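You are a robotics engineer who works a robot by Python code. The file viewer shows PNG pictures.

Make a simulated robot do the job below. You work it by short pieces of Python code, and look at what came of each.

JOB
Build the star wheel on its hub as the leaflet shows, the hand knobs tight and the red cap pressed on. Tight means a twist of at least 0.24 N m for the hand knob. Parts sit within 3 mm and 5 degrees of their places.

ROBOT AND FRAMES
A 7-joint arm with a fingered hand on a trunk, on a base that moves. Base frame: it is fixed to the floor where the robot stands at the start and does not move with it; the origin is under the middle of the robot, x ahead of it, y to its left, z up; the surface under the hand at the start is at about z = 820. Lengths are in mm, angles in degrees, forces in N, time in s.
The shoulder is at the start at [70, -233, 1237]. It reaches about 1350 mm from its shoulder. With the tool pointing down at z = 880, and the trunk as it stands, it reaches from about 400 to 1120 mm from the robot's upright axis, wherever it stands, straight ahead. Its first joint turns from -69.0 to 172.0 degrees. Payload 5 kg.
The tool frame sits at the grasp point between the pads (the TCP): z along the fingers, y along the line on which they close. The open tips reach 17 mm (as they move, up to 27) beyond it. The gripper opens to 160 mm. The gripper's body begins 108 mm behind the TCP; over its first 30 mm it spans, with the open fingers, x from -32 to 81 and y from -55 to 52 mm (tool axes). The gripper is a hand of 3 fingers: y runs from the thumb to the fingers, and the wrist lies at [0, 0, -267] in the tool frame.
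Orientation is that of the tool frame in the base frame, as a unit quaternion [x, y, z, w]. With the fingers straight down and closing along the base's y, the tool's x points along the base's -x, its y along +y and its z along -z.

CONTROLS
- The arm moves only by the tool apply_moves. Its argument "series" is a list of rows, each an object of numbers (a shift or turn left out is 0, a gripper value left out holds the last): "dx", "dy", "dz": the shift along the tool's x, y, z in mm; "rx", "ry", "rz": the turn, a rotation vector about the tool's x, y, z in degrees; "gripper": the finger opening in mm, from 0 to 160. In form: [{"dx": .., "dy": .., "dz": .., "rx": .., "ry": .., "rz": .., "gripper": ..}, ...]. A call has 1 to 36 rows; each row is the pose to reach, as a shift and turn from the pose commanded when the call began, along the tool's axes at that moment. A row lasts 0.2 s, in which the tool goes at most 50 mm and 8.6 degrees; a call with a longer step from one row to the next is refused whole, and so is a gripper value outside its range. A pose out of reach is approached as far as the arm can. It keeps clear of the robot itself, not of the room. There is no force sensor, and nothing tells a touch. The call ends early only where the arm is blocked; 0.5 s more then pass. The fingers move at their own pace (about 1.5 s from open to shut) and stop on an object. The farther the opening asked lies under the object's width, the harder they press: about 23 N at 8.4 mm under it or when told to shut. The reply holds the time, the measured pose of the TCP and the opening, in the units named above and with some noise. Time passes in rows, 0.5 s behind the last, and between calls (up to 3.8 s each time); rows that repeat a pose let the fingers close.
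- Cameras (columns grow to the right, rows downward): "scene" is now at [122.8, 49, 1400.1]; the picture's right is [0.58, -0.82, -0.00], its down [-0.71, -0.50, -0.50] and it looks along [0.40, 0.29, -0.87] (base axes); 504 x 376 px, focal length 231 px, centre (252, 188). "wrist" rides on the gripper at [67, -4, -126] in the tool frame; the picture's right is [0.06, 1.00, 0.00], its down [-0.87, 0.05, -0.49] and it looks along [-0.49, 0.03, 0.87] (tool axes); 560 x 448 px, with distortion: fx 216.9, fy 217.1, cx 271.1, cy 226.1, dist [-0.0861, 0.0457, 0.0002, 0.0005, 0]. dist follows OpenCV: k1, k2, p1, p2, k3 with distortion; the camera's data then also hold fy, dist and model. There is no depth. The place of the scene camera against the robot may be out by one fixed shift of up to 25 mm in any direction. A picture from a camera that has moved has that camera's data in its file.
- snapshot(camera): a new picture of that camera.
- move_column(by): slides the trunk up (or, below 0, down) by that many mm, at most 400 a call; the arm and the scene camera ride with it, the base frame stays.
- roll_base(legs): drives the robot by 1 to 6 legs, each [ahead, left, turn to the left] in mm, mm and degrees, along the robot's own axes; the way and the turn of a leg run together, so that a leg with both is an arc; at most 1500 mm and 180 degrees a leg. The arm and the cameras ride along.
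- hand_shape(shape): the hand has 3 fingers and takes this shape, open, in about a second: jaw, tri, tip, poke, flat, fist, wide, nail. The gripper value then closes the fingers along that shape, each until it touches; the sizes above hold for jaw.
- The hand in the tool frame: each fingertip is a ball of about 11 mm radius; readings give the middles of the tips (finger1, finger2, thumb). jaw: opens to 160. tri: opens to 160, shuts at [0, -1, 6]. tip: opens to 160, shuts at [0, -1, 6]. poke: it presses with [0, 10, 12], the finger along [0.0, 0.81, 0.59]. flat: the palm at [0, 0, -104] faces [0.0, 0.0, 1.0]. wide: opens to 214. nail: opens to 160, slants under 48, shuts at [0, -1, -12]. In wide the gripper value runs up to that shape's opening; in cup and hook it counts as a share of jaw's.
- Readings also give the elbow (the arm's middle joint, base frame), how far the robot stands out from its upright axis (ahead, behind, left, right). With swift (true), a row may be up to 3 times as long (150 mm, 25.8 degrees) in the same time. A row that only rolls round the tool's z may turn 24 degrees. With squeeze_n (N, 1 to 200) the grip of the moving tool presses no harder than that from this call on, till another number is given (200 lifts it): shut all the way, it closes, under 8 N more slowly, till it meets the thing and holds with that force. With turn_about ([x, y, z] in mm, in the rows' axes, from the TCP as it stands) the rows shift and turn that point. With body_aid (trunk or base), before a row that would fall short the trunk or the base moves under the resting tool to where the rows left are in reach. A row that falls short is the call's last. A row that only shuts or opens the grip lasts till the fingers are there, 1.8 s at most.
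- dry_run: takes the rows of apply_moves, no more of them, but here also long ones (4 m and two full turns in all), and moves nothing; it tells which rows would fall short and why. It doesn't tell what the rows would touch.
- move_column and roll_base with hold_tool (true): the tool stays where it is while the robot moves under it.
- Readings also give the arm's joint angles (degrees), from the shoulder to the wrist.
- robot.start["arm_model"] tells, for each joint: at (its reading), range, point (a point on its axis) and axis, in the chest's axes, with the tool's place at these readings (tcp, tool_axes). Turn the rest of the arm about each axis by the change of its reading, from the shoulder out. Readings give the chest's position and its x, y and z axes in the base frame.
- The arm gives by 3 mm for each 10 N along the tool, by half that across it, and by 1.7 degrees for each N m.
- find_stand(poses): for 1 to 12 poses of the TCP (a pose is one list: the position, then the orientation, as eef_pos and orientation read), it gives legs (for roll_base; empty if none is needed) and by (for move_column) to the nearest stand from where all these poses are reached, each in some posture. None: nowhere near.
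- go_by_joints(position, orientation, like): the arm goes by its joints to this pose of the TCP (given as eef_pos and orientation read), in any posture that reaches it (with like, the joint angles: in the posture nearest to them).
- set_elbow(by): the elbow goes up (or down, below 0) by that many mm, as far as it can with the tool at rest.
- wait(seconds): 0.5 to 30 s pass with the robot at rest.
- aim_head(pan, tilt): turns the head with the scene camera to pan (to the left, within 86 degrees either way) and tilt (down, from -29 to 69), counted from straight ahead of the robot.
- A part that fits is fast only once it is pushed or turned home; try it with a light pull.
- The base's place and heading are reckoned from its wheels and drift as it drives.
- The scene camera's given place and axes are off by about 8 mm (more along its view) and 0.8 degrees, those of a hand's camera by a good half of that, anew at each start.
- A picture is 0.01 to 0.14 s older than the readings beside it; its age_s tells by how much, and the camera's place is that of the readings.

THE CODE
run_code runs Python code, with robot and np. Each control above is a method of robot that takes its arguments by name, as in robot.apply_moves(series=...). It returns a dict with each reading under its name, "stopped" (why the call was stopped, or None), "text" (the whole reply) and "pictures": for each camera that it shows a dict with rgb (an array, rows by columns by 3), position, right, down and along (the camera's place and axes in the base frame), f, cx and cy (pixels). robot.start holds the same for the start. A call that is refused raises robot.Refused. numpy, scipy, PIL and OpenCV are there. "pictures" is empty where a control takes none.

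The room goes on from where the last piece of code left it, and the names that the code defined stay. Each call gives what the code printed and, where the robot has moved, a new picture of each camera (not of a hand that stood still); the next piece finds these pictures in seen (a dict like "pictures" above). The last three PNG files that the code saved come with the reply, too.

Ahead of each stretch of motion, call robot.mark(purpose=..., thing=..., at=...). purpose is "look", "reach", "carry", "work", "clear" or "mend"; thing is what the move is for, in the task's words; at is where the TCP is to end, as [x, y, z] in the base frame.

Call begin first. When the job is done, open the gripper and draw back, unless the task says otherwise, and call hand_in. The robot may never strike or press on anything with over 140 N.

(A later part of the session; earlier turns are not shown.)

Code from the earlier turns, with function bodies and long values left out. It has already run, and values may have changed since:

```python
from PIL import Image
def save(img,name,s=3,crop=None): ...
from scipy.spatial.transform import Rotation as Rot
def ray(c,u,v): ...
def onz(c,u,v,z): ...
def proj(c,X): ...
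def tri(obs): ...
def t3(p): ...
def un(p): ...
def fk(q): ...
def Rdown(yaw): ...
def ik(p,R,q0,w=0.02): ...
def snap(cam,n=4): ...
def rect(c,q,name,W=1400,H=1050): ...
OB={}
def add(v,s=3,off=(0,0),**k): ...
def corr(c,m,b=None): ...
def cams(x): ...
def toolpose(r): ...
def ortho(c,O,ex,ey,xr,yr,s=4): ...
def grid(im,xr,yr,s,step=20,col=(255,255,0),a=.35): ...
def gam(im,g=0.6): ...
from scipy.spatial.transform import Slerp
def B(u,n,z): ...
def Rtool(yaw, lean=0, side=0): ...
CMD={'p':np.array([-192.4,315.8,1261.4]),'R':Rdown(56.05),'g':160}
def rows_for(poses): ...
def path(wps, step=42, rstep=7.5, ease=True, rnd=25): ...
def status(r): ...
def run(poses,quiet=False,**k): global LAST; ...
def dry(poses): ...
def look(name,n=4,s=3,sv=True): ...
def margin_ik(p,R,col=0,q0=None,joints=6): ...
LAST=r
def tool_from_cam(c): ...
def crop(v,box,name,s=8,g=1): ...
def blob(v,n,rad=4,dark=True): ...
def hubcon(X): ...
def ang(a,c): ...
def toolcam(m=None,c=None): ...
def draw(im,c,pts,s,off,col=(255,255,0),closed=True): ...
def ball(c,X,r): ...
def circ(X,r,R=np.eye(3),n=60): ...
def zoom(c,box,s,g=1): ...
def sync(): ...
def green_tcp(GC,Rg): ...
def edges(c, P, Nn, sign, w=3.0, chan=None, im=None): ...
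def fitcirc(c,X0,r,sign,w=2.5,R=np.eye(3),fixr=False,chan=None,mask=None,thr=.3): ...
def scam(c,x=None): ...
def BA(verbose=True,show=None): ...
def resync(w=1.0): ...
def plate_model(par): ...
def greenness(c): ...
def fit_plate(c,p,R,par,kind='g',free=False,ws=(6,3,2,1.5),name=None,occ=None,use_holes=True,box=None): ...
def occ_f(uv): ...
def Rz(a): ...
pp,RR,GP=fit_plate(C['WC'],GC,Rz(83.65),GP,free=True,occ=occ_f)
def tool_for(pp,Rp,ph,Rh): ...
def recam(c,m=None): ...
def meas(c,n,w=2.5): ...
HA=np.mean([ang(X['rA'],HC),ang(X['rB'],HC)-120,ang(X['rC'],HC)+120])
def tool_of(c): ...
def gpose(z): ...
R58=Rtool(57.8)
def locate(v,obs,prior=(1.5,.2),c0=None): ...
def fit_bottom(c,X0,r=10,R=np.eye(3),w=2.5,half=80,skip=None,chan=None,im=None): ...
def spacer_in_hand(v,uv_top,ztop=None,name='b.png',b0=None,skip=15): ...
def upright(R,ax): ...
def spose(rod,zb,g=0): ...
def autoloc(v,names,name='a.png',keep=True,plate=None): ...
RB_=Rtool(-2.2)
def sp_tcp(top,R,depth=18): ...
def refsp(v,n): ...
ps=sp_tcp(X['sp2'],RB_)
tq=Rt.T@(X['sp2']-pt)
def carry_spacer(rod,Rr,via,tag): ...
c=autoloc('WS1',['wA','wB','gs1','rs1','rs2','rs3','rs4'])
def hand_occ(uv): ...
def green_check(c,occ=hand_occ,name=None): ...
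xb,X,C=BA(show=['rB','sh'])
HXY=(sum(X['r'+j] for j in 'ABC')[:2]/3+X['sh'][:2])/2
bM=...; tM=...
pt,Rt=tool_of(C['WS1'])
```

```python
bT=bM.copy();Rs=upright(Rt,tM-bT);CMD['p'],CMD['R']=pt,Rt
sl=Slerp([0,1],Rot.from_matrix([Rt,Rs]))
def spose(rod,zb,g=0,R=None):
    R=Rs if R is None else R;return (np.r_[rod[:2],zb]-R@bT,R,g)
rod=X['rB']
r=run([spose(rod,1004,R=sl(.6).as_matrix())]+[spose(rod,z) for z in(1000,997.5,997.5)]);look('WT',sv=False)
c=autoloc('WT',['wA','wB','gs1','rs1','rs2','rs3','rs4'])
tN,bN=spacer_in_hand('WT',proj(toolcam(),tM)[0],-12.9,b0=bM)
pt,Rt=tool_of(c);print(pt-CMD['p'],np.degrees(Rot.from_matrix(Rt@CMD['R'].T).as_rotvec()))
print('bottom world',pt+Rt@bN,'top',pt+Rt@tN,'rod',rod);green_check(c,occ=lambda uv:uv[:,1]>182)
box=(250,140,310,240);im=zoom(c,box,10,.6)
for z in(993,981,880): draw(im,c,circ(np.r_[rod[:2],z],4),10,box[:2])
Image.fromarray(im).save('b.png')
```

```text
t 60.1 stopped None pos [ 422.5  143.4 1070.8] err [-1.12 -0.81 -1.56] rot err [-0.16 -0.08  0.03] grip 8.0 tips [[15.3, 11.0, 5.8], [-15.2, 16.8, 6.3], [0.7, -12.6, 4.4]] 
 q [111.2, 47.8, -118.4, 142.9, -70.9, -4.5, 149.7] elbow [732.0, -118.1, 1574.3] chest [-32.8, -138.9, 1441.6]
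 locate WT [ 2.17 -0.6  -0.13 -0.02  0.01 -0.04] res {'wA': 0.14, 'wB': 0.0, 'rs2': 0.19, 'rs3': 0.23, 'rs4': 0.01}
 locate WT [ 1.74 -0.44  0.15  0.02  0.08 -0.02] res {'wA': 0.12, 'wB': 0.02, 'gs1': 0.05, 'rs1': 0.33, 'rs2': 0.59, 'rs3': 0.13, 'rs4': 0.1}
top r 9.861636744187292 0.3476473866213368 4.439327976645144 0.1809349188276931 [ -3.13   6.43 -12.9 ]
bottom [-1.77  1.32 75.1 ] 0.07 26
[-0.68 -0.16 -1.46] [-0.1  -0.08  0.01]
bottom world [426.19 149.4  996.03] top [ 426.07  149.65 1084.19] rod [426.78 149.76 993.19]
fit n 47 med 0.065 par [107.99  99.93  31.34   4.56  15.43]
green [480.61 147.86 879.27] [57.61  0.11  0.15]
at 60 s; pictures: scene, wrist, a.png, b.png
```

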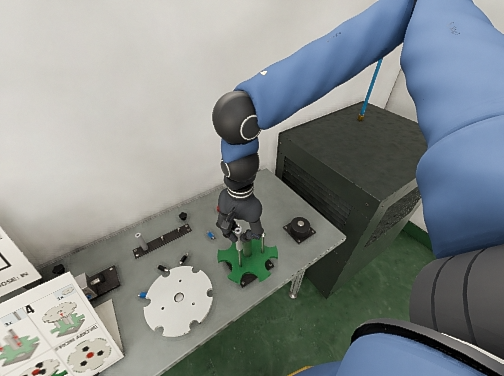

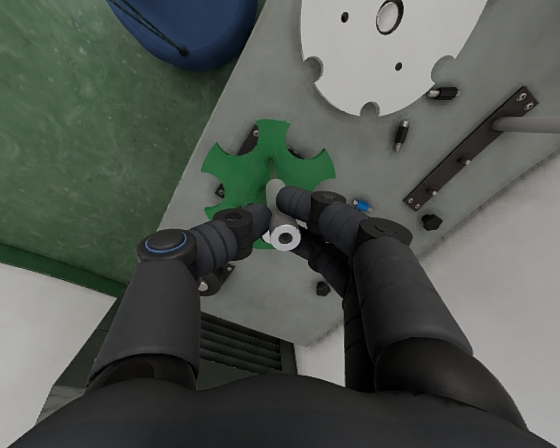

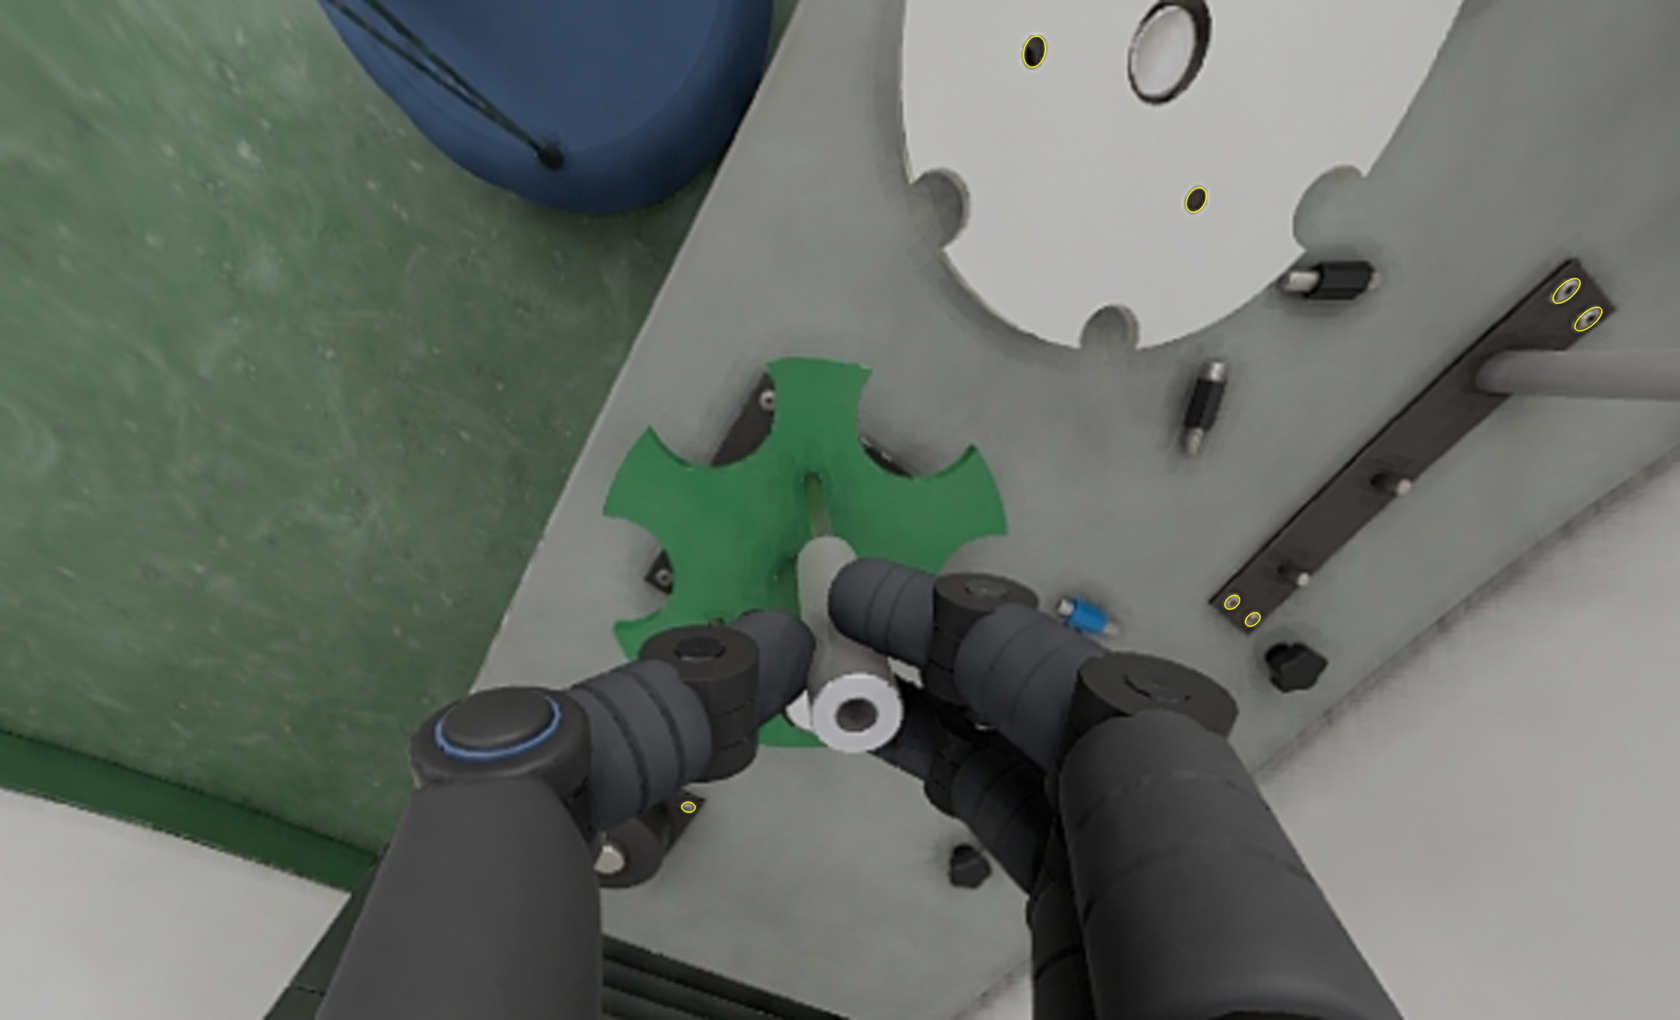

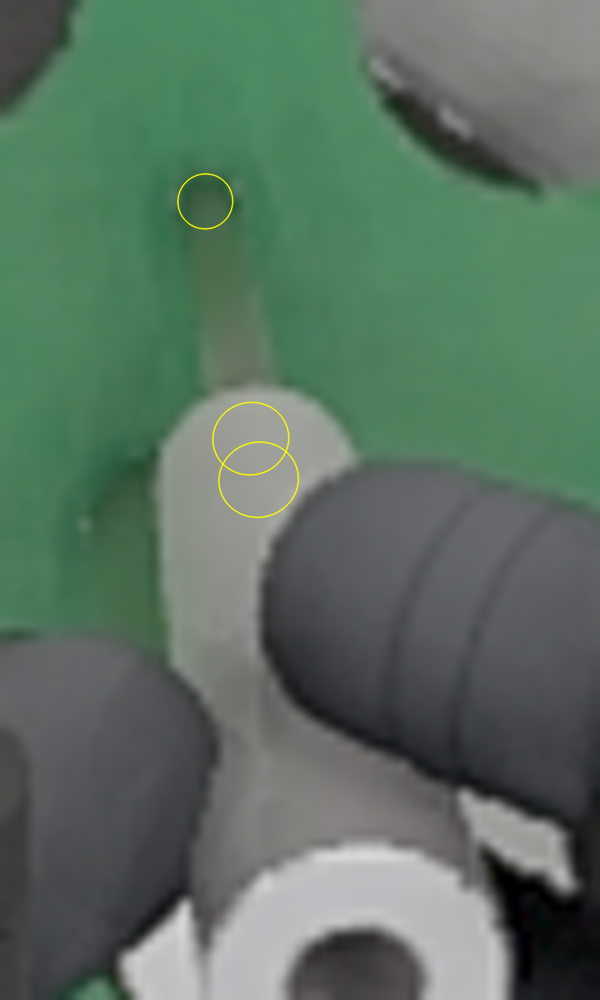

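```python
CMD['p'],CMD['R']=pt,Rt
r=run([spose(rod,z) for z in(995,993,990,985,977)]);look('WU',sv=False)
tO,bO=spacer_in_hand('WU',proj(toolcam(),tM)[0],-12.9,b0=bM)
ok=np.linalg.norm(tO-tN)<1.2 and np.linalg.norm(bO-bN)<2.5 and LAST['eef_pos'][2]-CMD['p'][2]<4
print(ok)
if ok:
    r=run([spose(rod,z) for z in(967,951,931,911,896,887,882,880)]);look('WV')
```

```text
t 61.6 stopped None pos [ 423.4  144.1 1051.2] err [-0.22 -0.11 -0.66] rot err [-0.16  0.03  0.03] grip 8.0 tips [[15.3, 11.0, 5.8], [-15.6, 15.8, 5.9], [-0.2, -13.0, 3.9]] 
 q [109.0, 47.6, -119.0, 142.2, -70.4, -6.9, 148.9] elbow [735.9, -110.1, 1555.3] chest [-32.4, -139.1, 1441.5]
top r 9.73169949258494 0.29332070692619067 4.445424564523757 0.203588844939627 [ -3.22   6.12 -12.9 ]
bottom [-1.42  1.76 75.1 ] 0.07 26
True
t 63.6 stopped None pos [423.7 143.7 955.4] err [ 0.08 -0.51  0.54] rot err [-0.05 -0.2  -0.09] grip 8.0 tips [[14.8, 9.2, 4.7], [-15.6, 15.8, 5.9], [-0.5, -11.3, 3.8]] 
 q [99.9, 46.1, -123.3, 137.7, -66.0, -17.5, 144.8] elbow [739.5, -87.8, 1488.4] chest [-32.2, -140.2, 1437.2]
at 64 s; pictures: scene, wrist, b.png, WV.png
```

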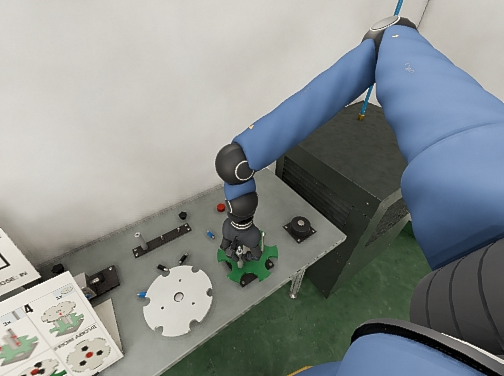

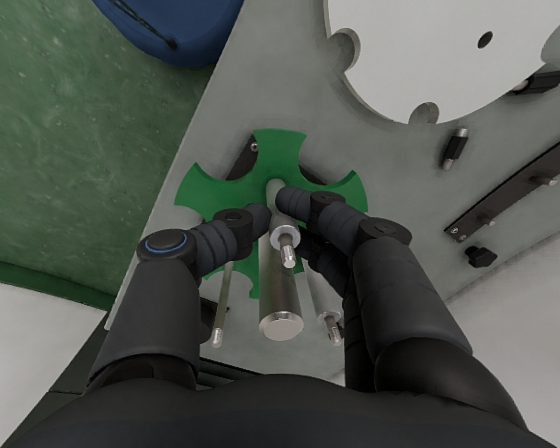

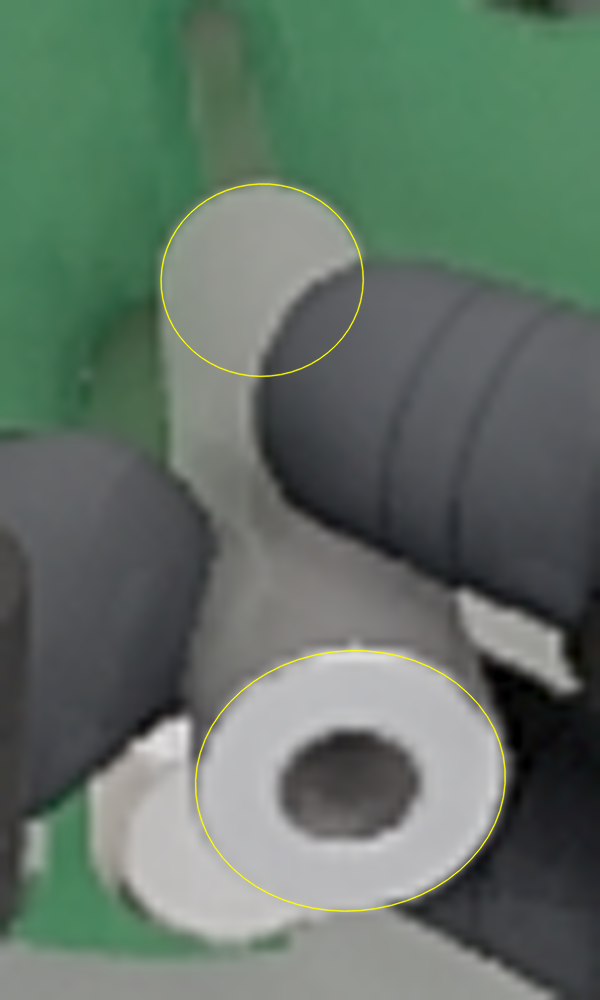

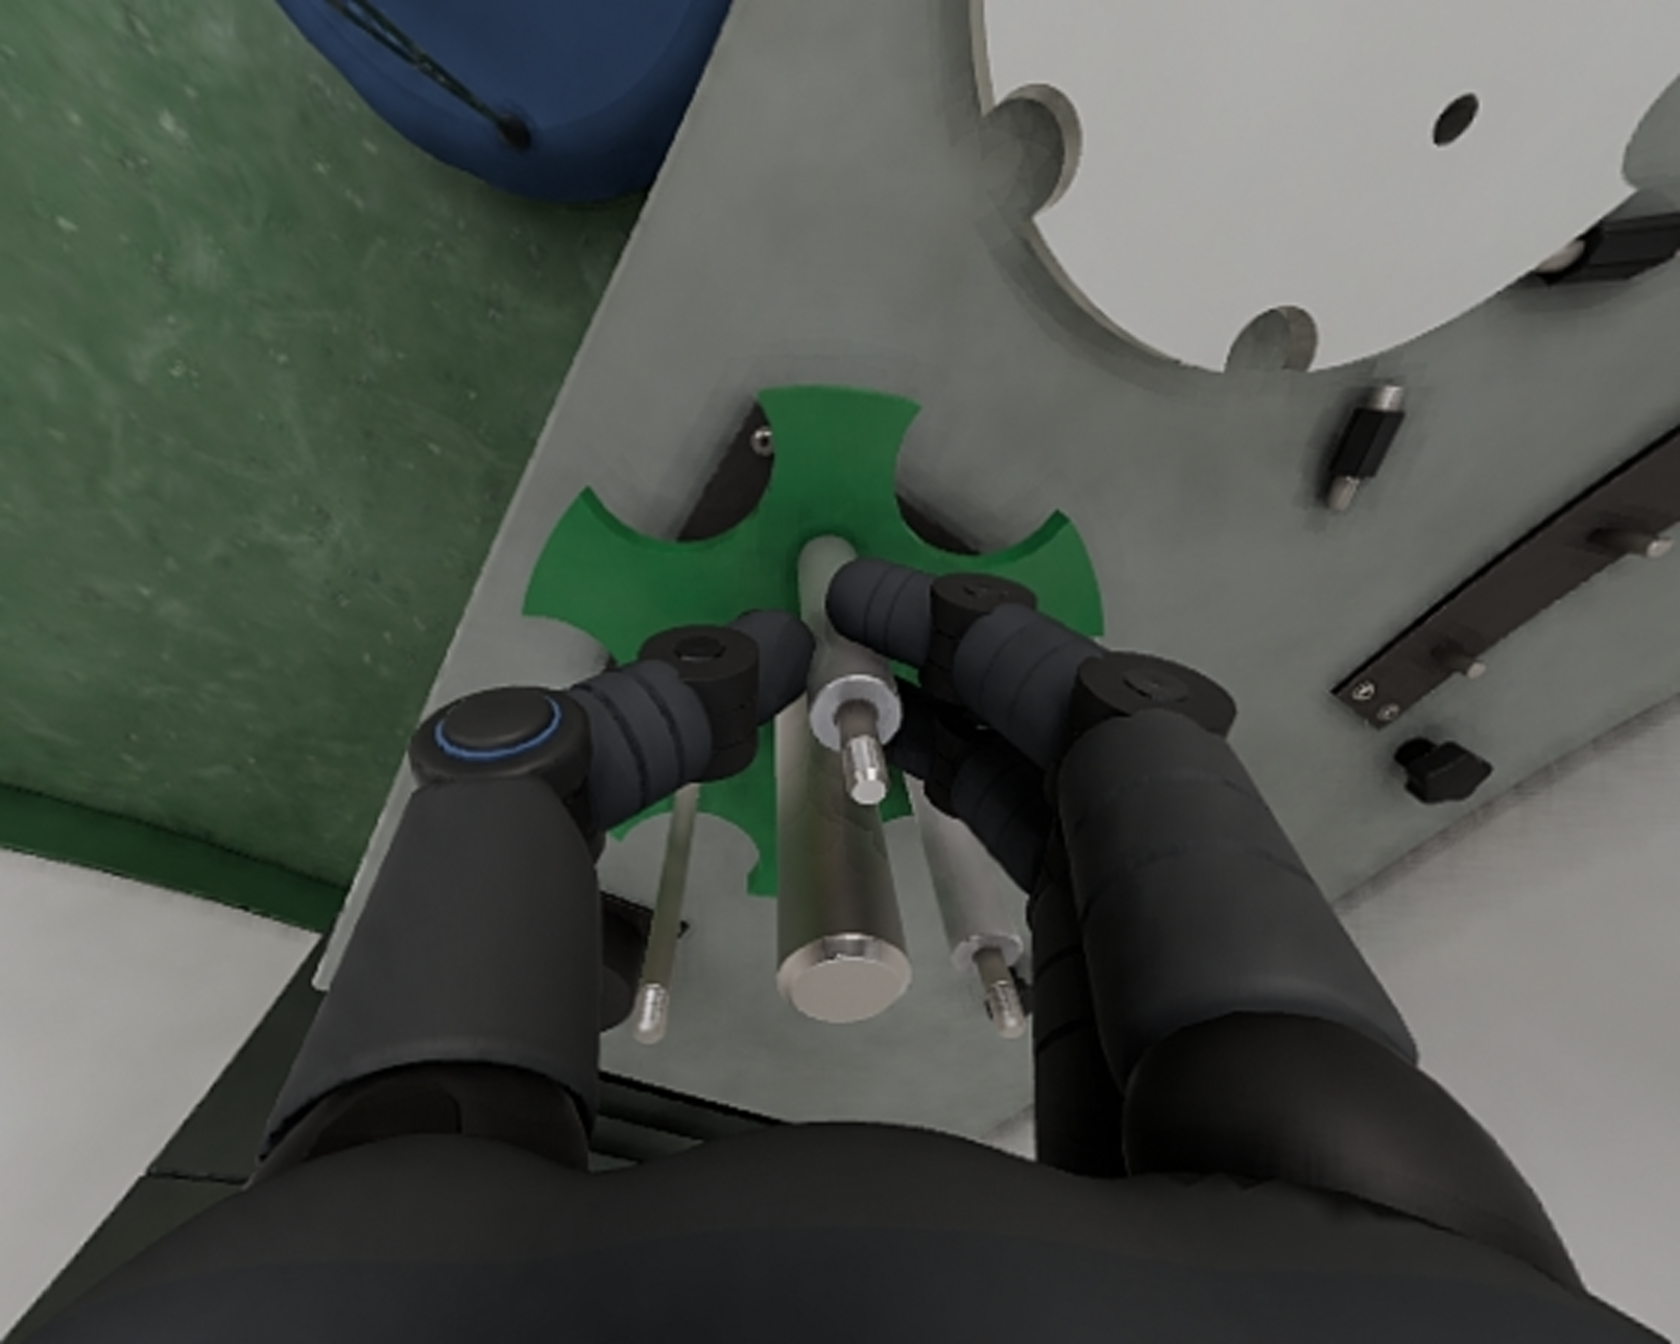

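```python
robot.mark(purpose='clear',thing='spacer',at=list((CMD['p']+[-25,5,65]).round(0)))
r=run([(CMD['p'],CMD['R'],36)],quiet=True)
def sp_tcp(top,R,depth=18): return np.array(top)-R@[-2.4,4.6,6-depth]
ps=sp_tcp(X['sp1'],R58)
robot.mark(purpose='reach',thing='spacer',at=list(ps.round(0)))
pp_=path([(CMD['p']+[-7,1,26],None,38,22),(CMD['p']+[-28,12,66],Rtool(0),38),(ps+[3,-8,70],R58,38),(ps+[0,0,42],R58,38,12)])
r=run(pp_+[pp_[-1]]);look('WW')
c=autoloc('WW',['rs1','rs2','rs3','rs4','cs'])
pt,Rt=tool_of(c);print(pt-CMD['p'],np.degrees(Rot.from_matrix(Rt@CMD['R'].T).as_rotvec()))
```

```text
t 68.4 stopped None pos [375.7 535.  943.7] err [ 0.06 -0.35  1.44] rot err [ 0.16 -0.04 -0.31] grip 38.7 tips [[15.0, 29.6, 6.5], [-14.6, 29.9, 6.2], [0.3, -30.4, 5.3]] 
 q [98.9, 11.3, -120.4, 89.0, -61.4, 8.8, 76.2] elbow [566.4, 202.4, 1500.4] chest [-33.5, -136.5, 1432.2]
 locate WW [ 0.48 -0.39 -2.22  0.06 -0.01  0.15] res {'rs1': 0.16, 'rs2': 0.11, 'rs3': 0.23, 'rs4': 0.11, 'cs': 0.07}
 locate WW [ 0.48 -0.38 -2.23  0.06 -0.01  0.15] res {'rs1': 0.17, 'rs2': 0.11, 'rs3': 0.24, 'rs4': 0.12, 'cs': 0.07}
[-1.66 -1.45  2.21] [ 0.23  0.   -0.17]
at 68 s; pictures: scene, wrist, WW.png, a.png
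```

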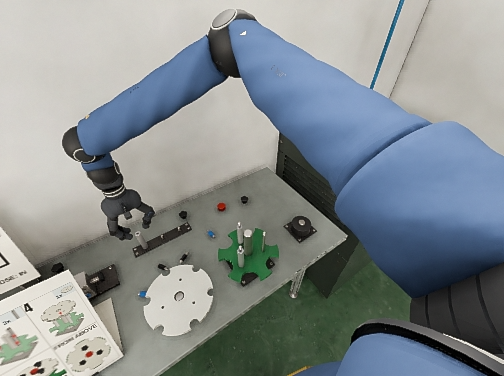

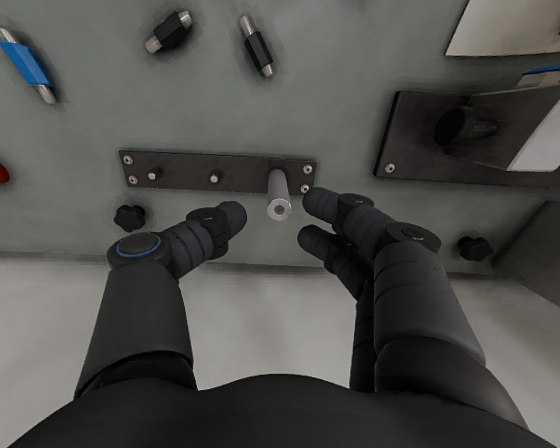

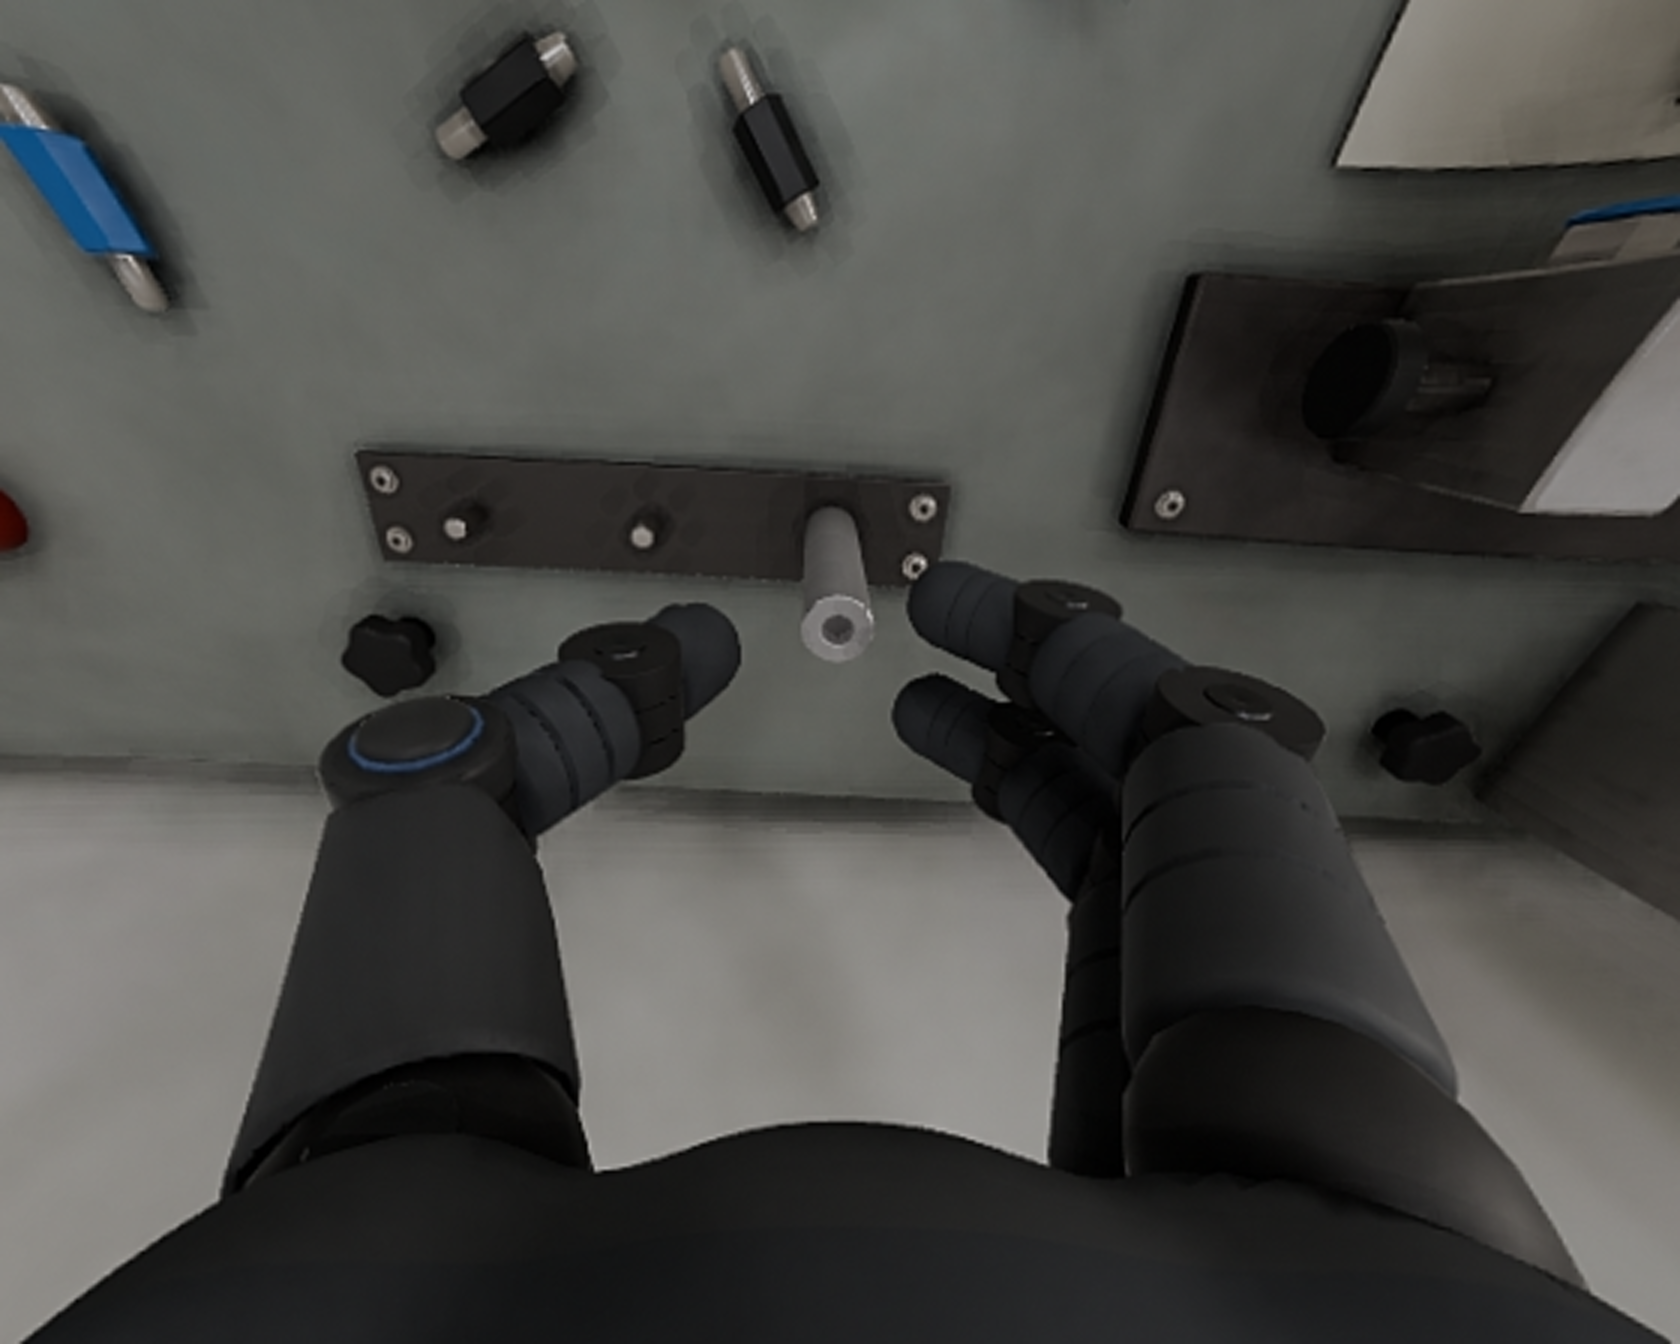

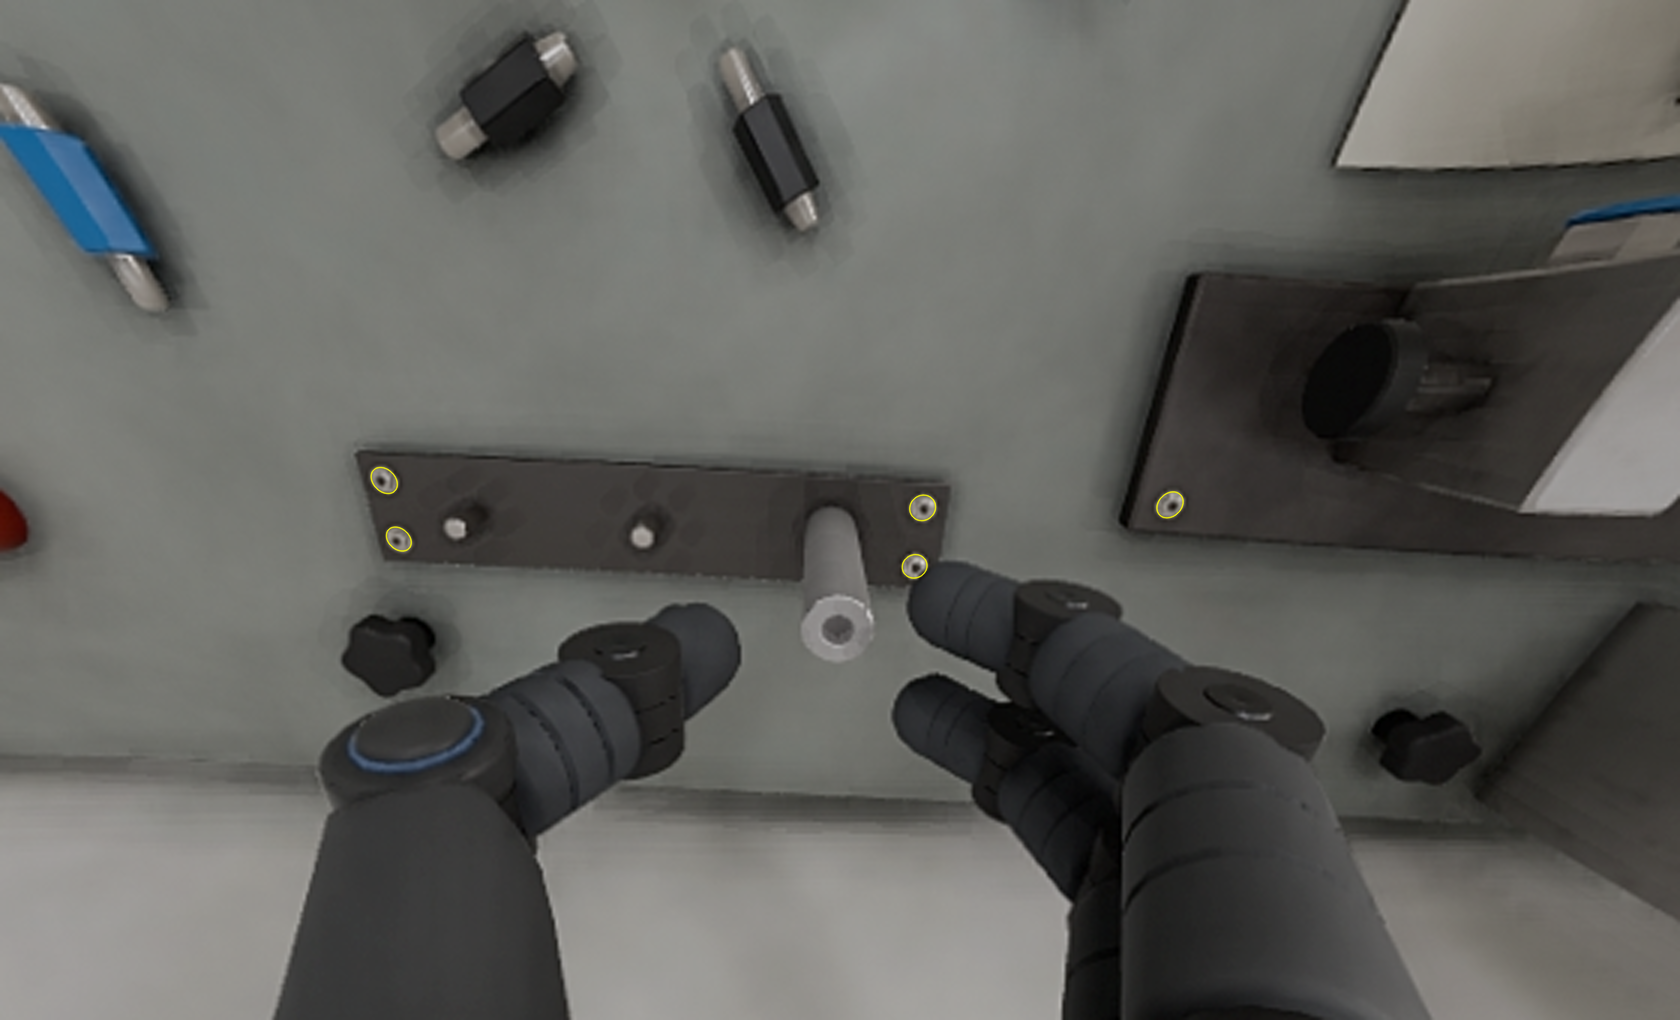

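```python
add('WW',k2=(386,657),k3=(1432,748),sp1=(837,628));refsp('WW','sp1')
CMD['p']=CMD['p']+[-1,-1,1.8];CMD['R']=Slerp([0,1],Rot.from_matrix([CMD['R'],Rt]))(.8).as_matrix()
r=run([(ps+[0,0,30],R58,38),(ps+[0,0,14],R58,35),(ps+[0,0,4],R58,32),(ps,R58,30)]);look('WX',sv=False)
c=autoloc('WX',['rs1','rs2','rs3','rs4','cs'])
pt,Rt=tool_of(c);print(pt-CMD['p'],np.degrees(Rot.from_matrix(Rt@CMD['R'].T).as_rotvec()))
tq=Rt.T@(X['sp1']-pt);print('pred top',tq)
t_,b_=spacer_in_hand('WX',proj(toolcam(),tq)[0],tq[2],b0=tq+[0,0,88],skip=None)
RC_=Rtool(117.8)
dry([(ps+[0,0,60],R58,0),(B(200,510,1088),Rtool(88),0),(B(381,346,1092),RC_,0),(B(381,346,1075),RC_@Rot.from_euler('x',3,degrees=True).as_matrix(),0),(B(381,346,1075),RC_@Rot.from_euler('x',-3,degrees=True).as_matrix(),0),(B(381,346,955),RC_,0)])
```

```text
t 69.7 stopped None pos [375.6 536.5 900.9] err [-0.04  1.15  0.64] rot err [0.  0.  0.2] grip 29.3 tips [[15.1, 25.9, 7.7], [-15.0, 24.7, 5.7], [-0.4, -27.1, 5.2]] 
 q [95.7, 10.6, -121.3, 86.7, -60.0, 6.9, 74.5] elbow [565.5, 208.8, 1473.2] chest [-33.4, -136.4, 1432.2]
 locate WX [-0.57  0.55 -2.1  -0.01  0.   -0.06] res {'rs2': 0.1, 'rs4': 0.03, 'cs': 0.11}
 locate WX [-0.61  0.51 -2.19 -0.01 -0.   -0.03] res {'rs2': 0.08, 'rs3': 0.21, 'rs4': 0.2, 'cs': 0.11}
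[-0.08 -0.03  1.18] [0.13 0.09 0.28]
pred top [ -2.5    4.57 -10.81]
top r 9.955340501973817 0.2526215884352805 4.372123290991877 0.10056207712097896 [ -3.03   4.63 -10.81]
bottom [-2.49  4.21 77.19] 0.09 33
every row is in reach
fingertips at the last pose, as now bent (base frame): [[490.0, 76.0, 948.0], [477.0, 103.0, 949.0], [530.0, 114.0, 950.0]]
at 70 s; pictures: scene, wrist, a.png, b.png
```

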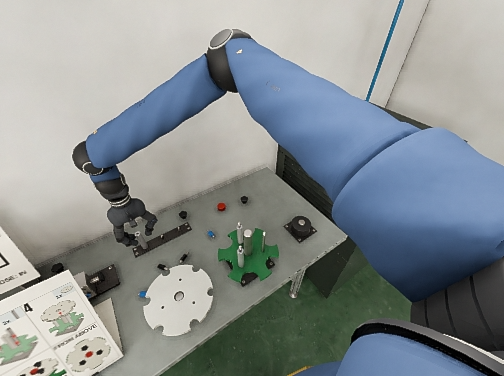

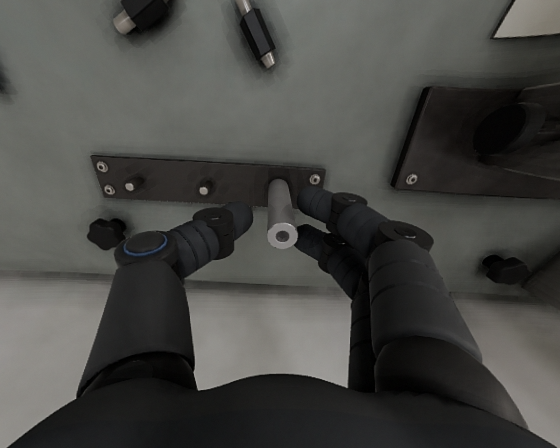

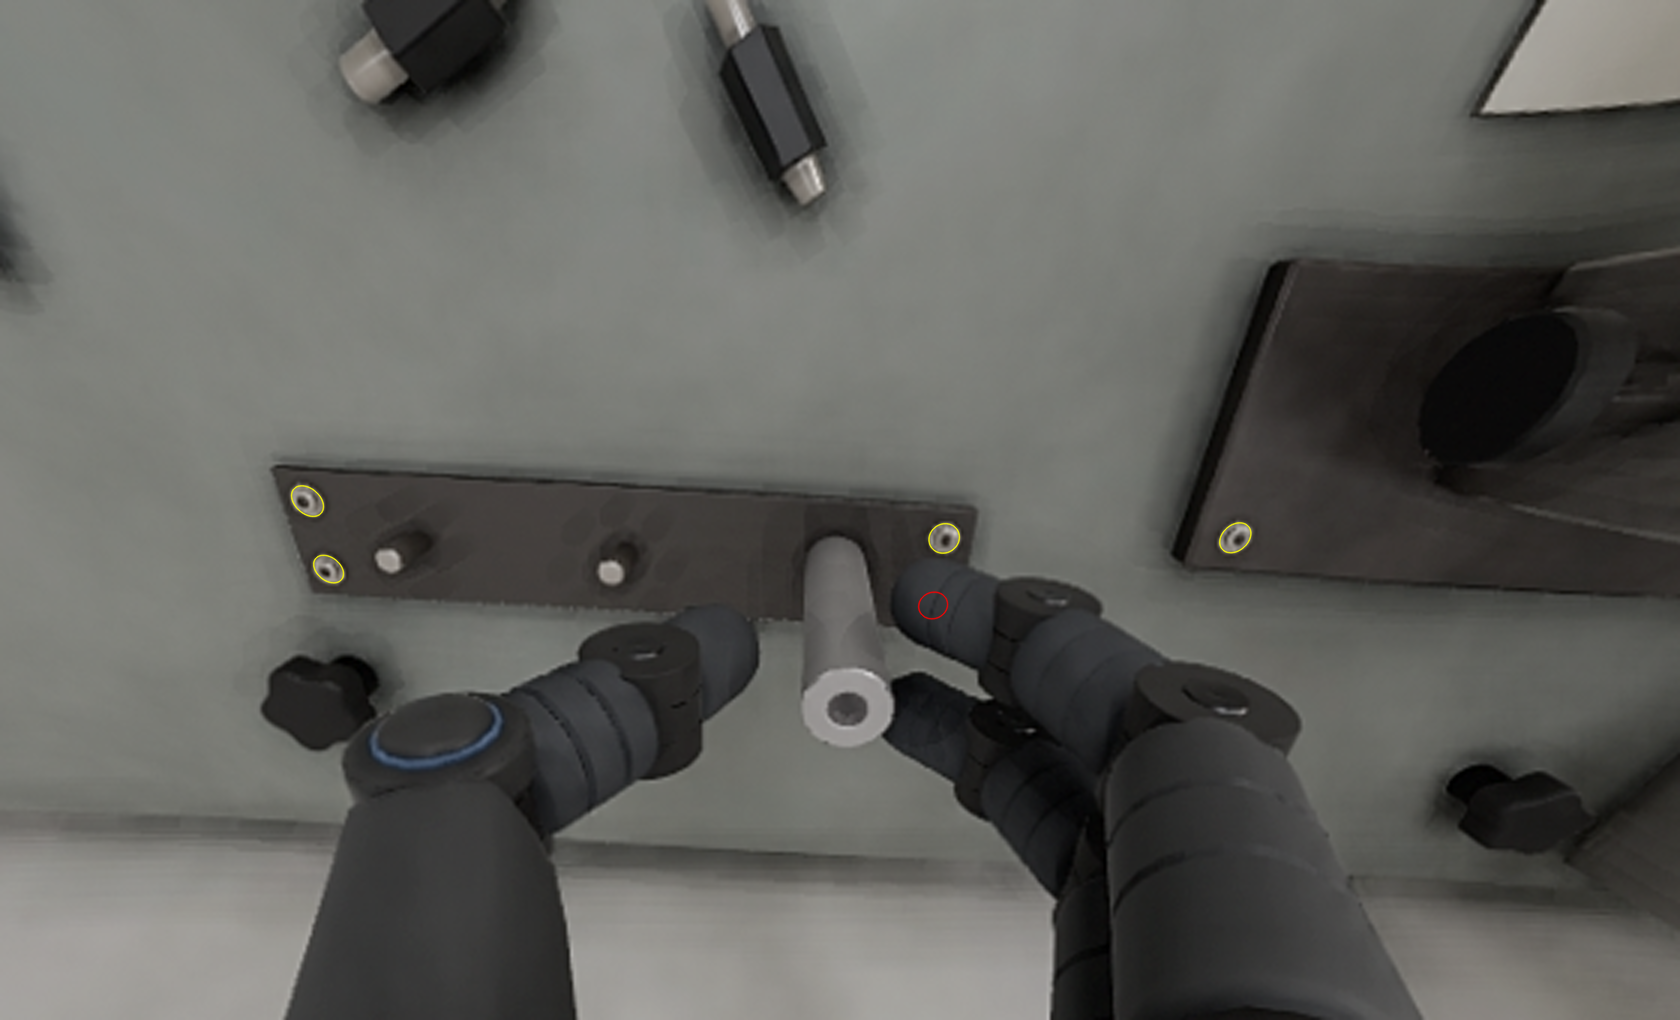

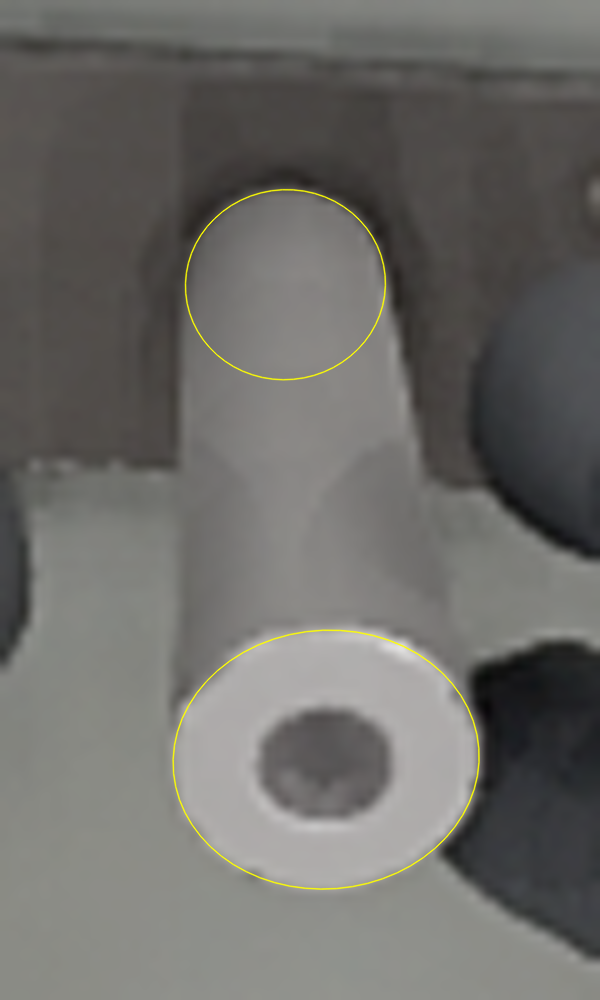

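```python
rod=X['rC'];p0_=CMD['p'].copy()
run([(p0_,R58,0)],quiet=True);look('WY0',sv=False)
ph_=np.r_[rod[:2],rod[2]+14+76.7]-RC_@[-2,3,0];via=B(170,545,1092)
robot.mark(purpose='carry',thing='spacer',at=list(np.r_[rod[:2],957].round(0)))
pp_=[(p0_+[0,0,dz],R58,0) for dz in(4,13,30,55)]
sv=dict(CMD);CMD['p']=pp_[-1][0];CMD['R']=R58
pp_+=path([(via,Rtool(80),0),(ph_+(via-ph_)*[.06,.06,0]+[0,0,10],RC_,0,38),(ph_,RC_,0,9)],step=38,ease=False);CMD.update(sv)
r=run(pp_+[pp_[-1]]*2);look('WY1')
```

```text
t 76.1 stopped None pos [ 510.3  101.1 1084.3] err [2.25 0.61 0.51] rot err [-0.31 -0.08 -0.06] grip 7.3 tips [[15.1, 9.6, 5.6], [-15.1, 14.8, 5.5], [0.4, -13.9, 4.4]] 
 q [121.3, 57.5, -127.2, 138.7, -71.8, 3.3, 14.6] elbow [732.0, -227.3, 1582.9] chest [-32.5, -140.9, 1432.5]
at 76 s; pictures: scene, wrist, WY1.png
```

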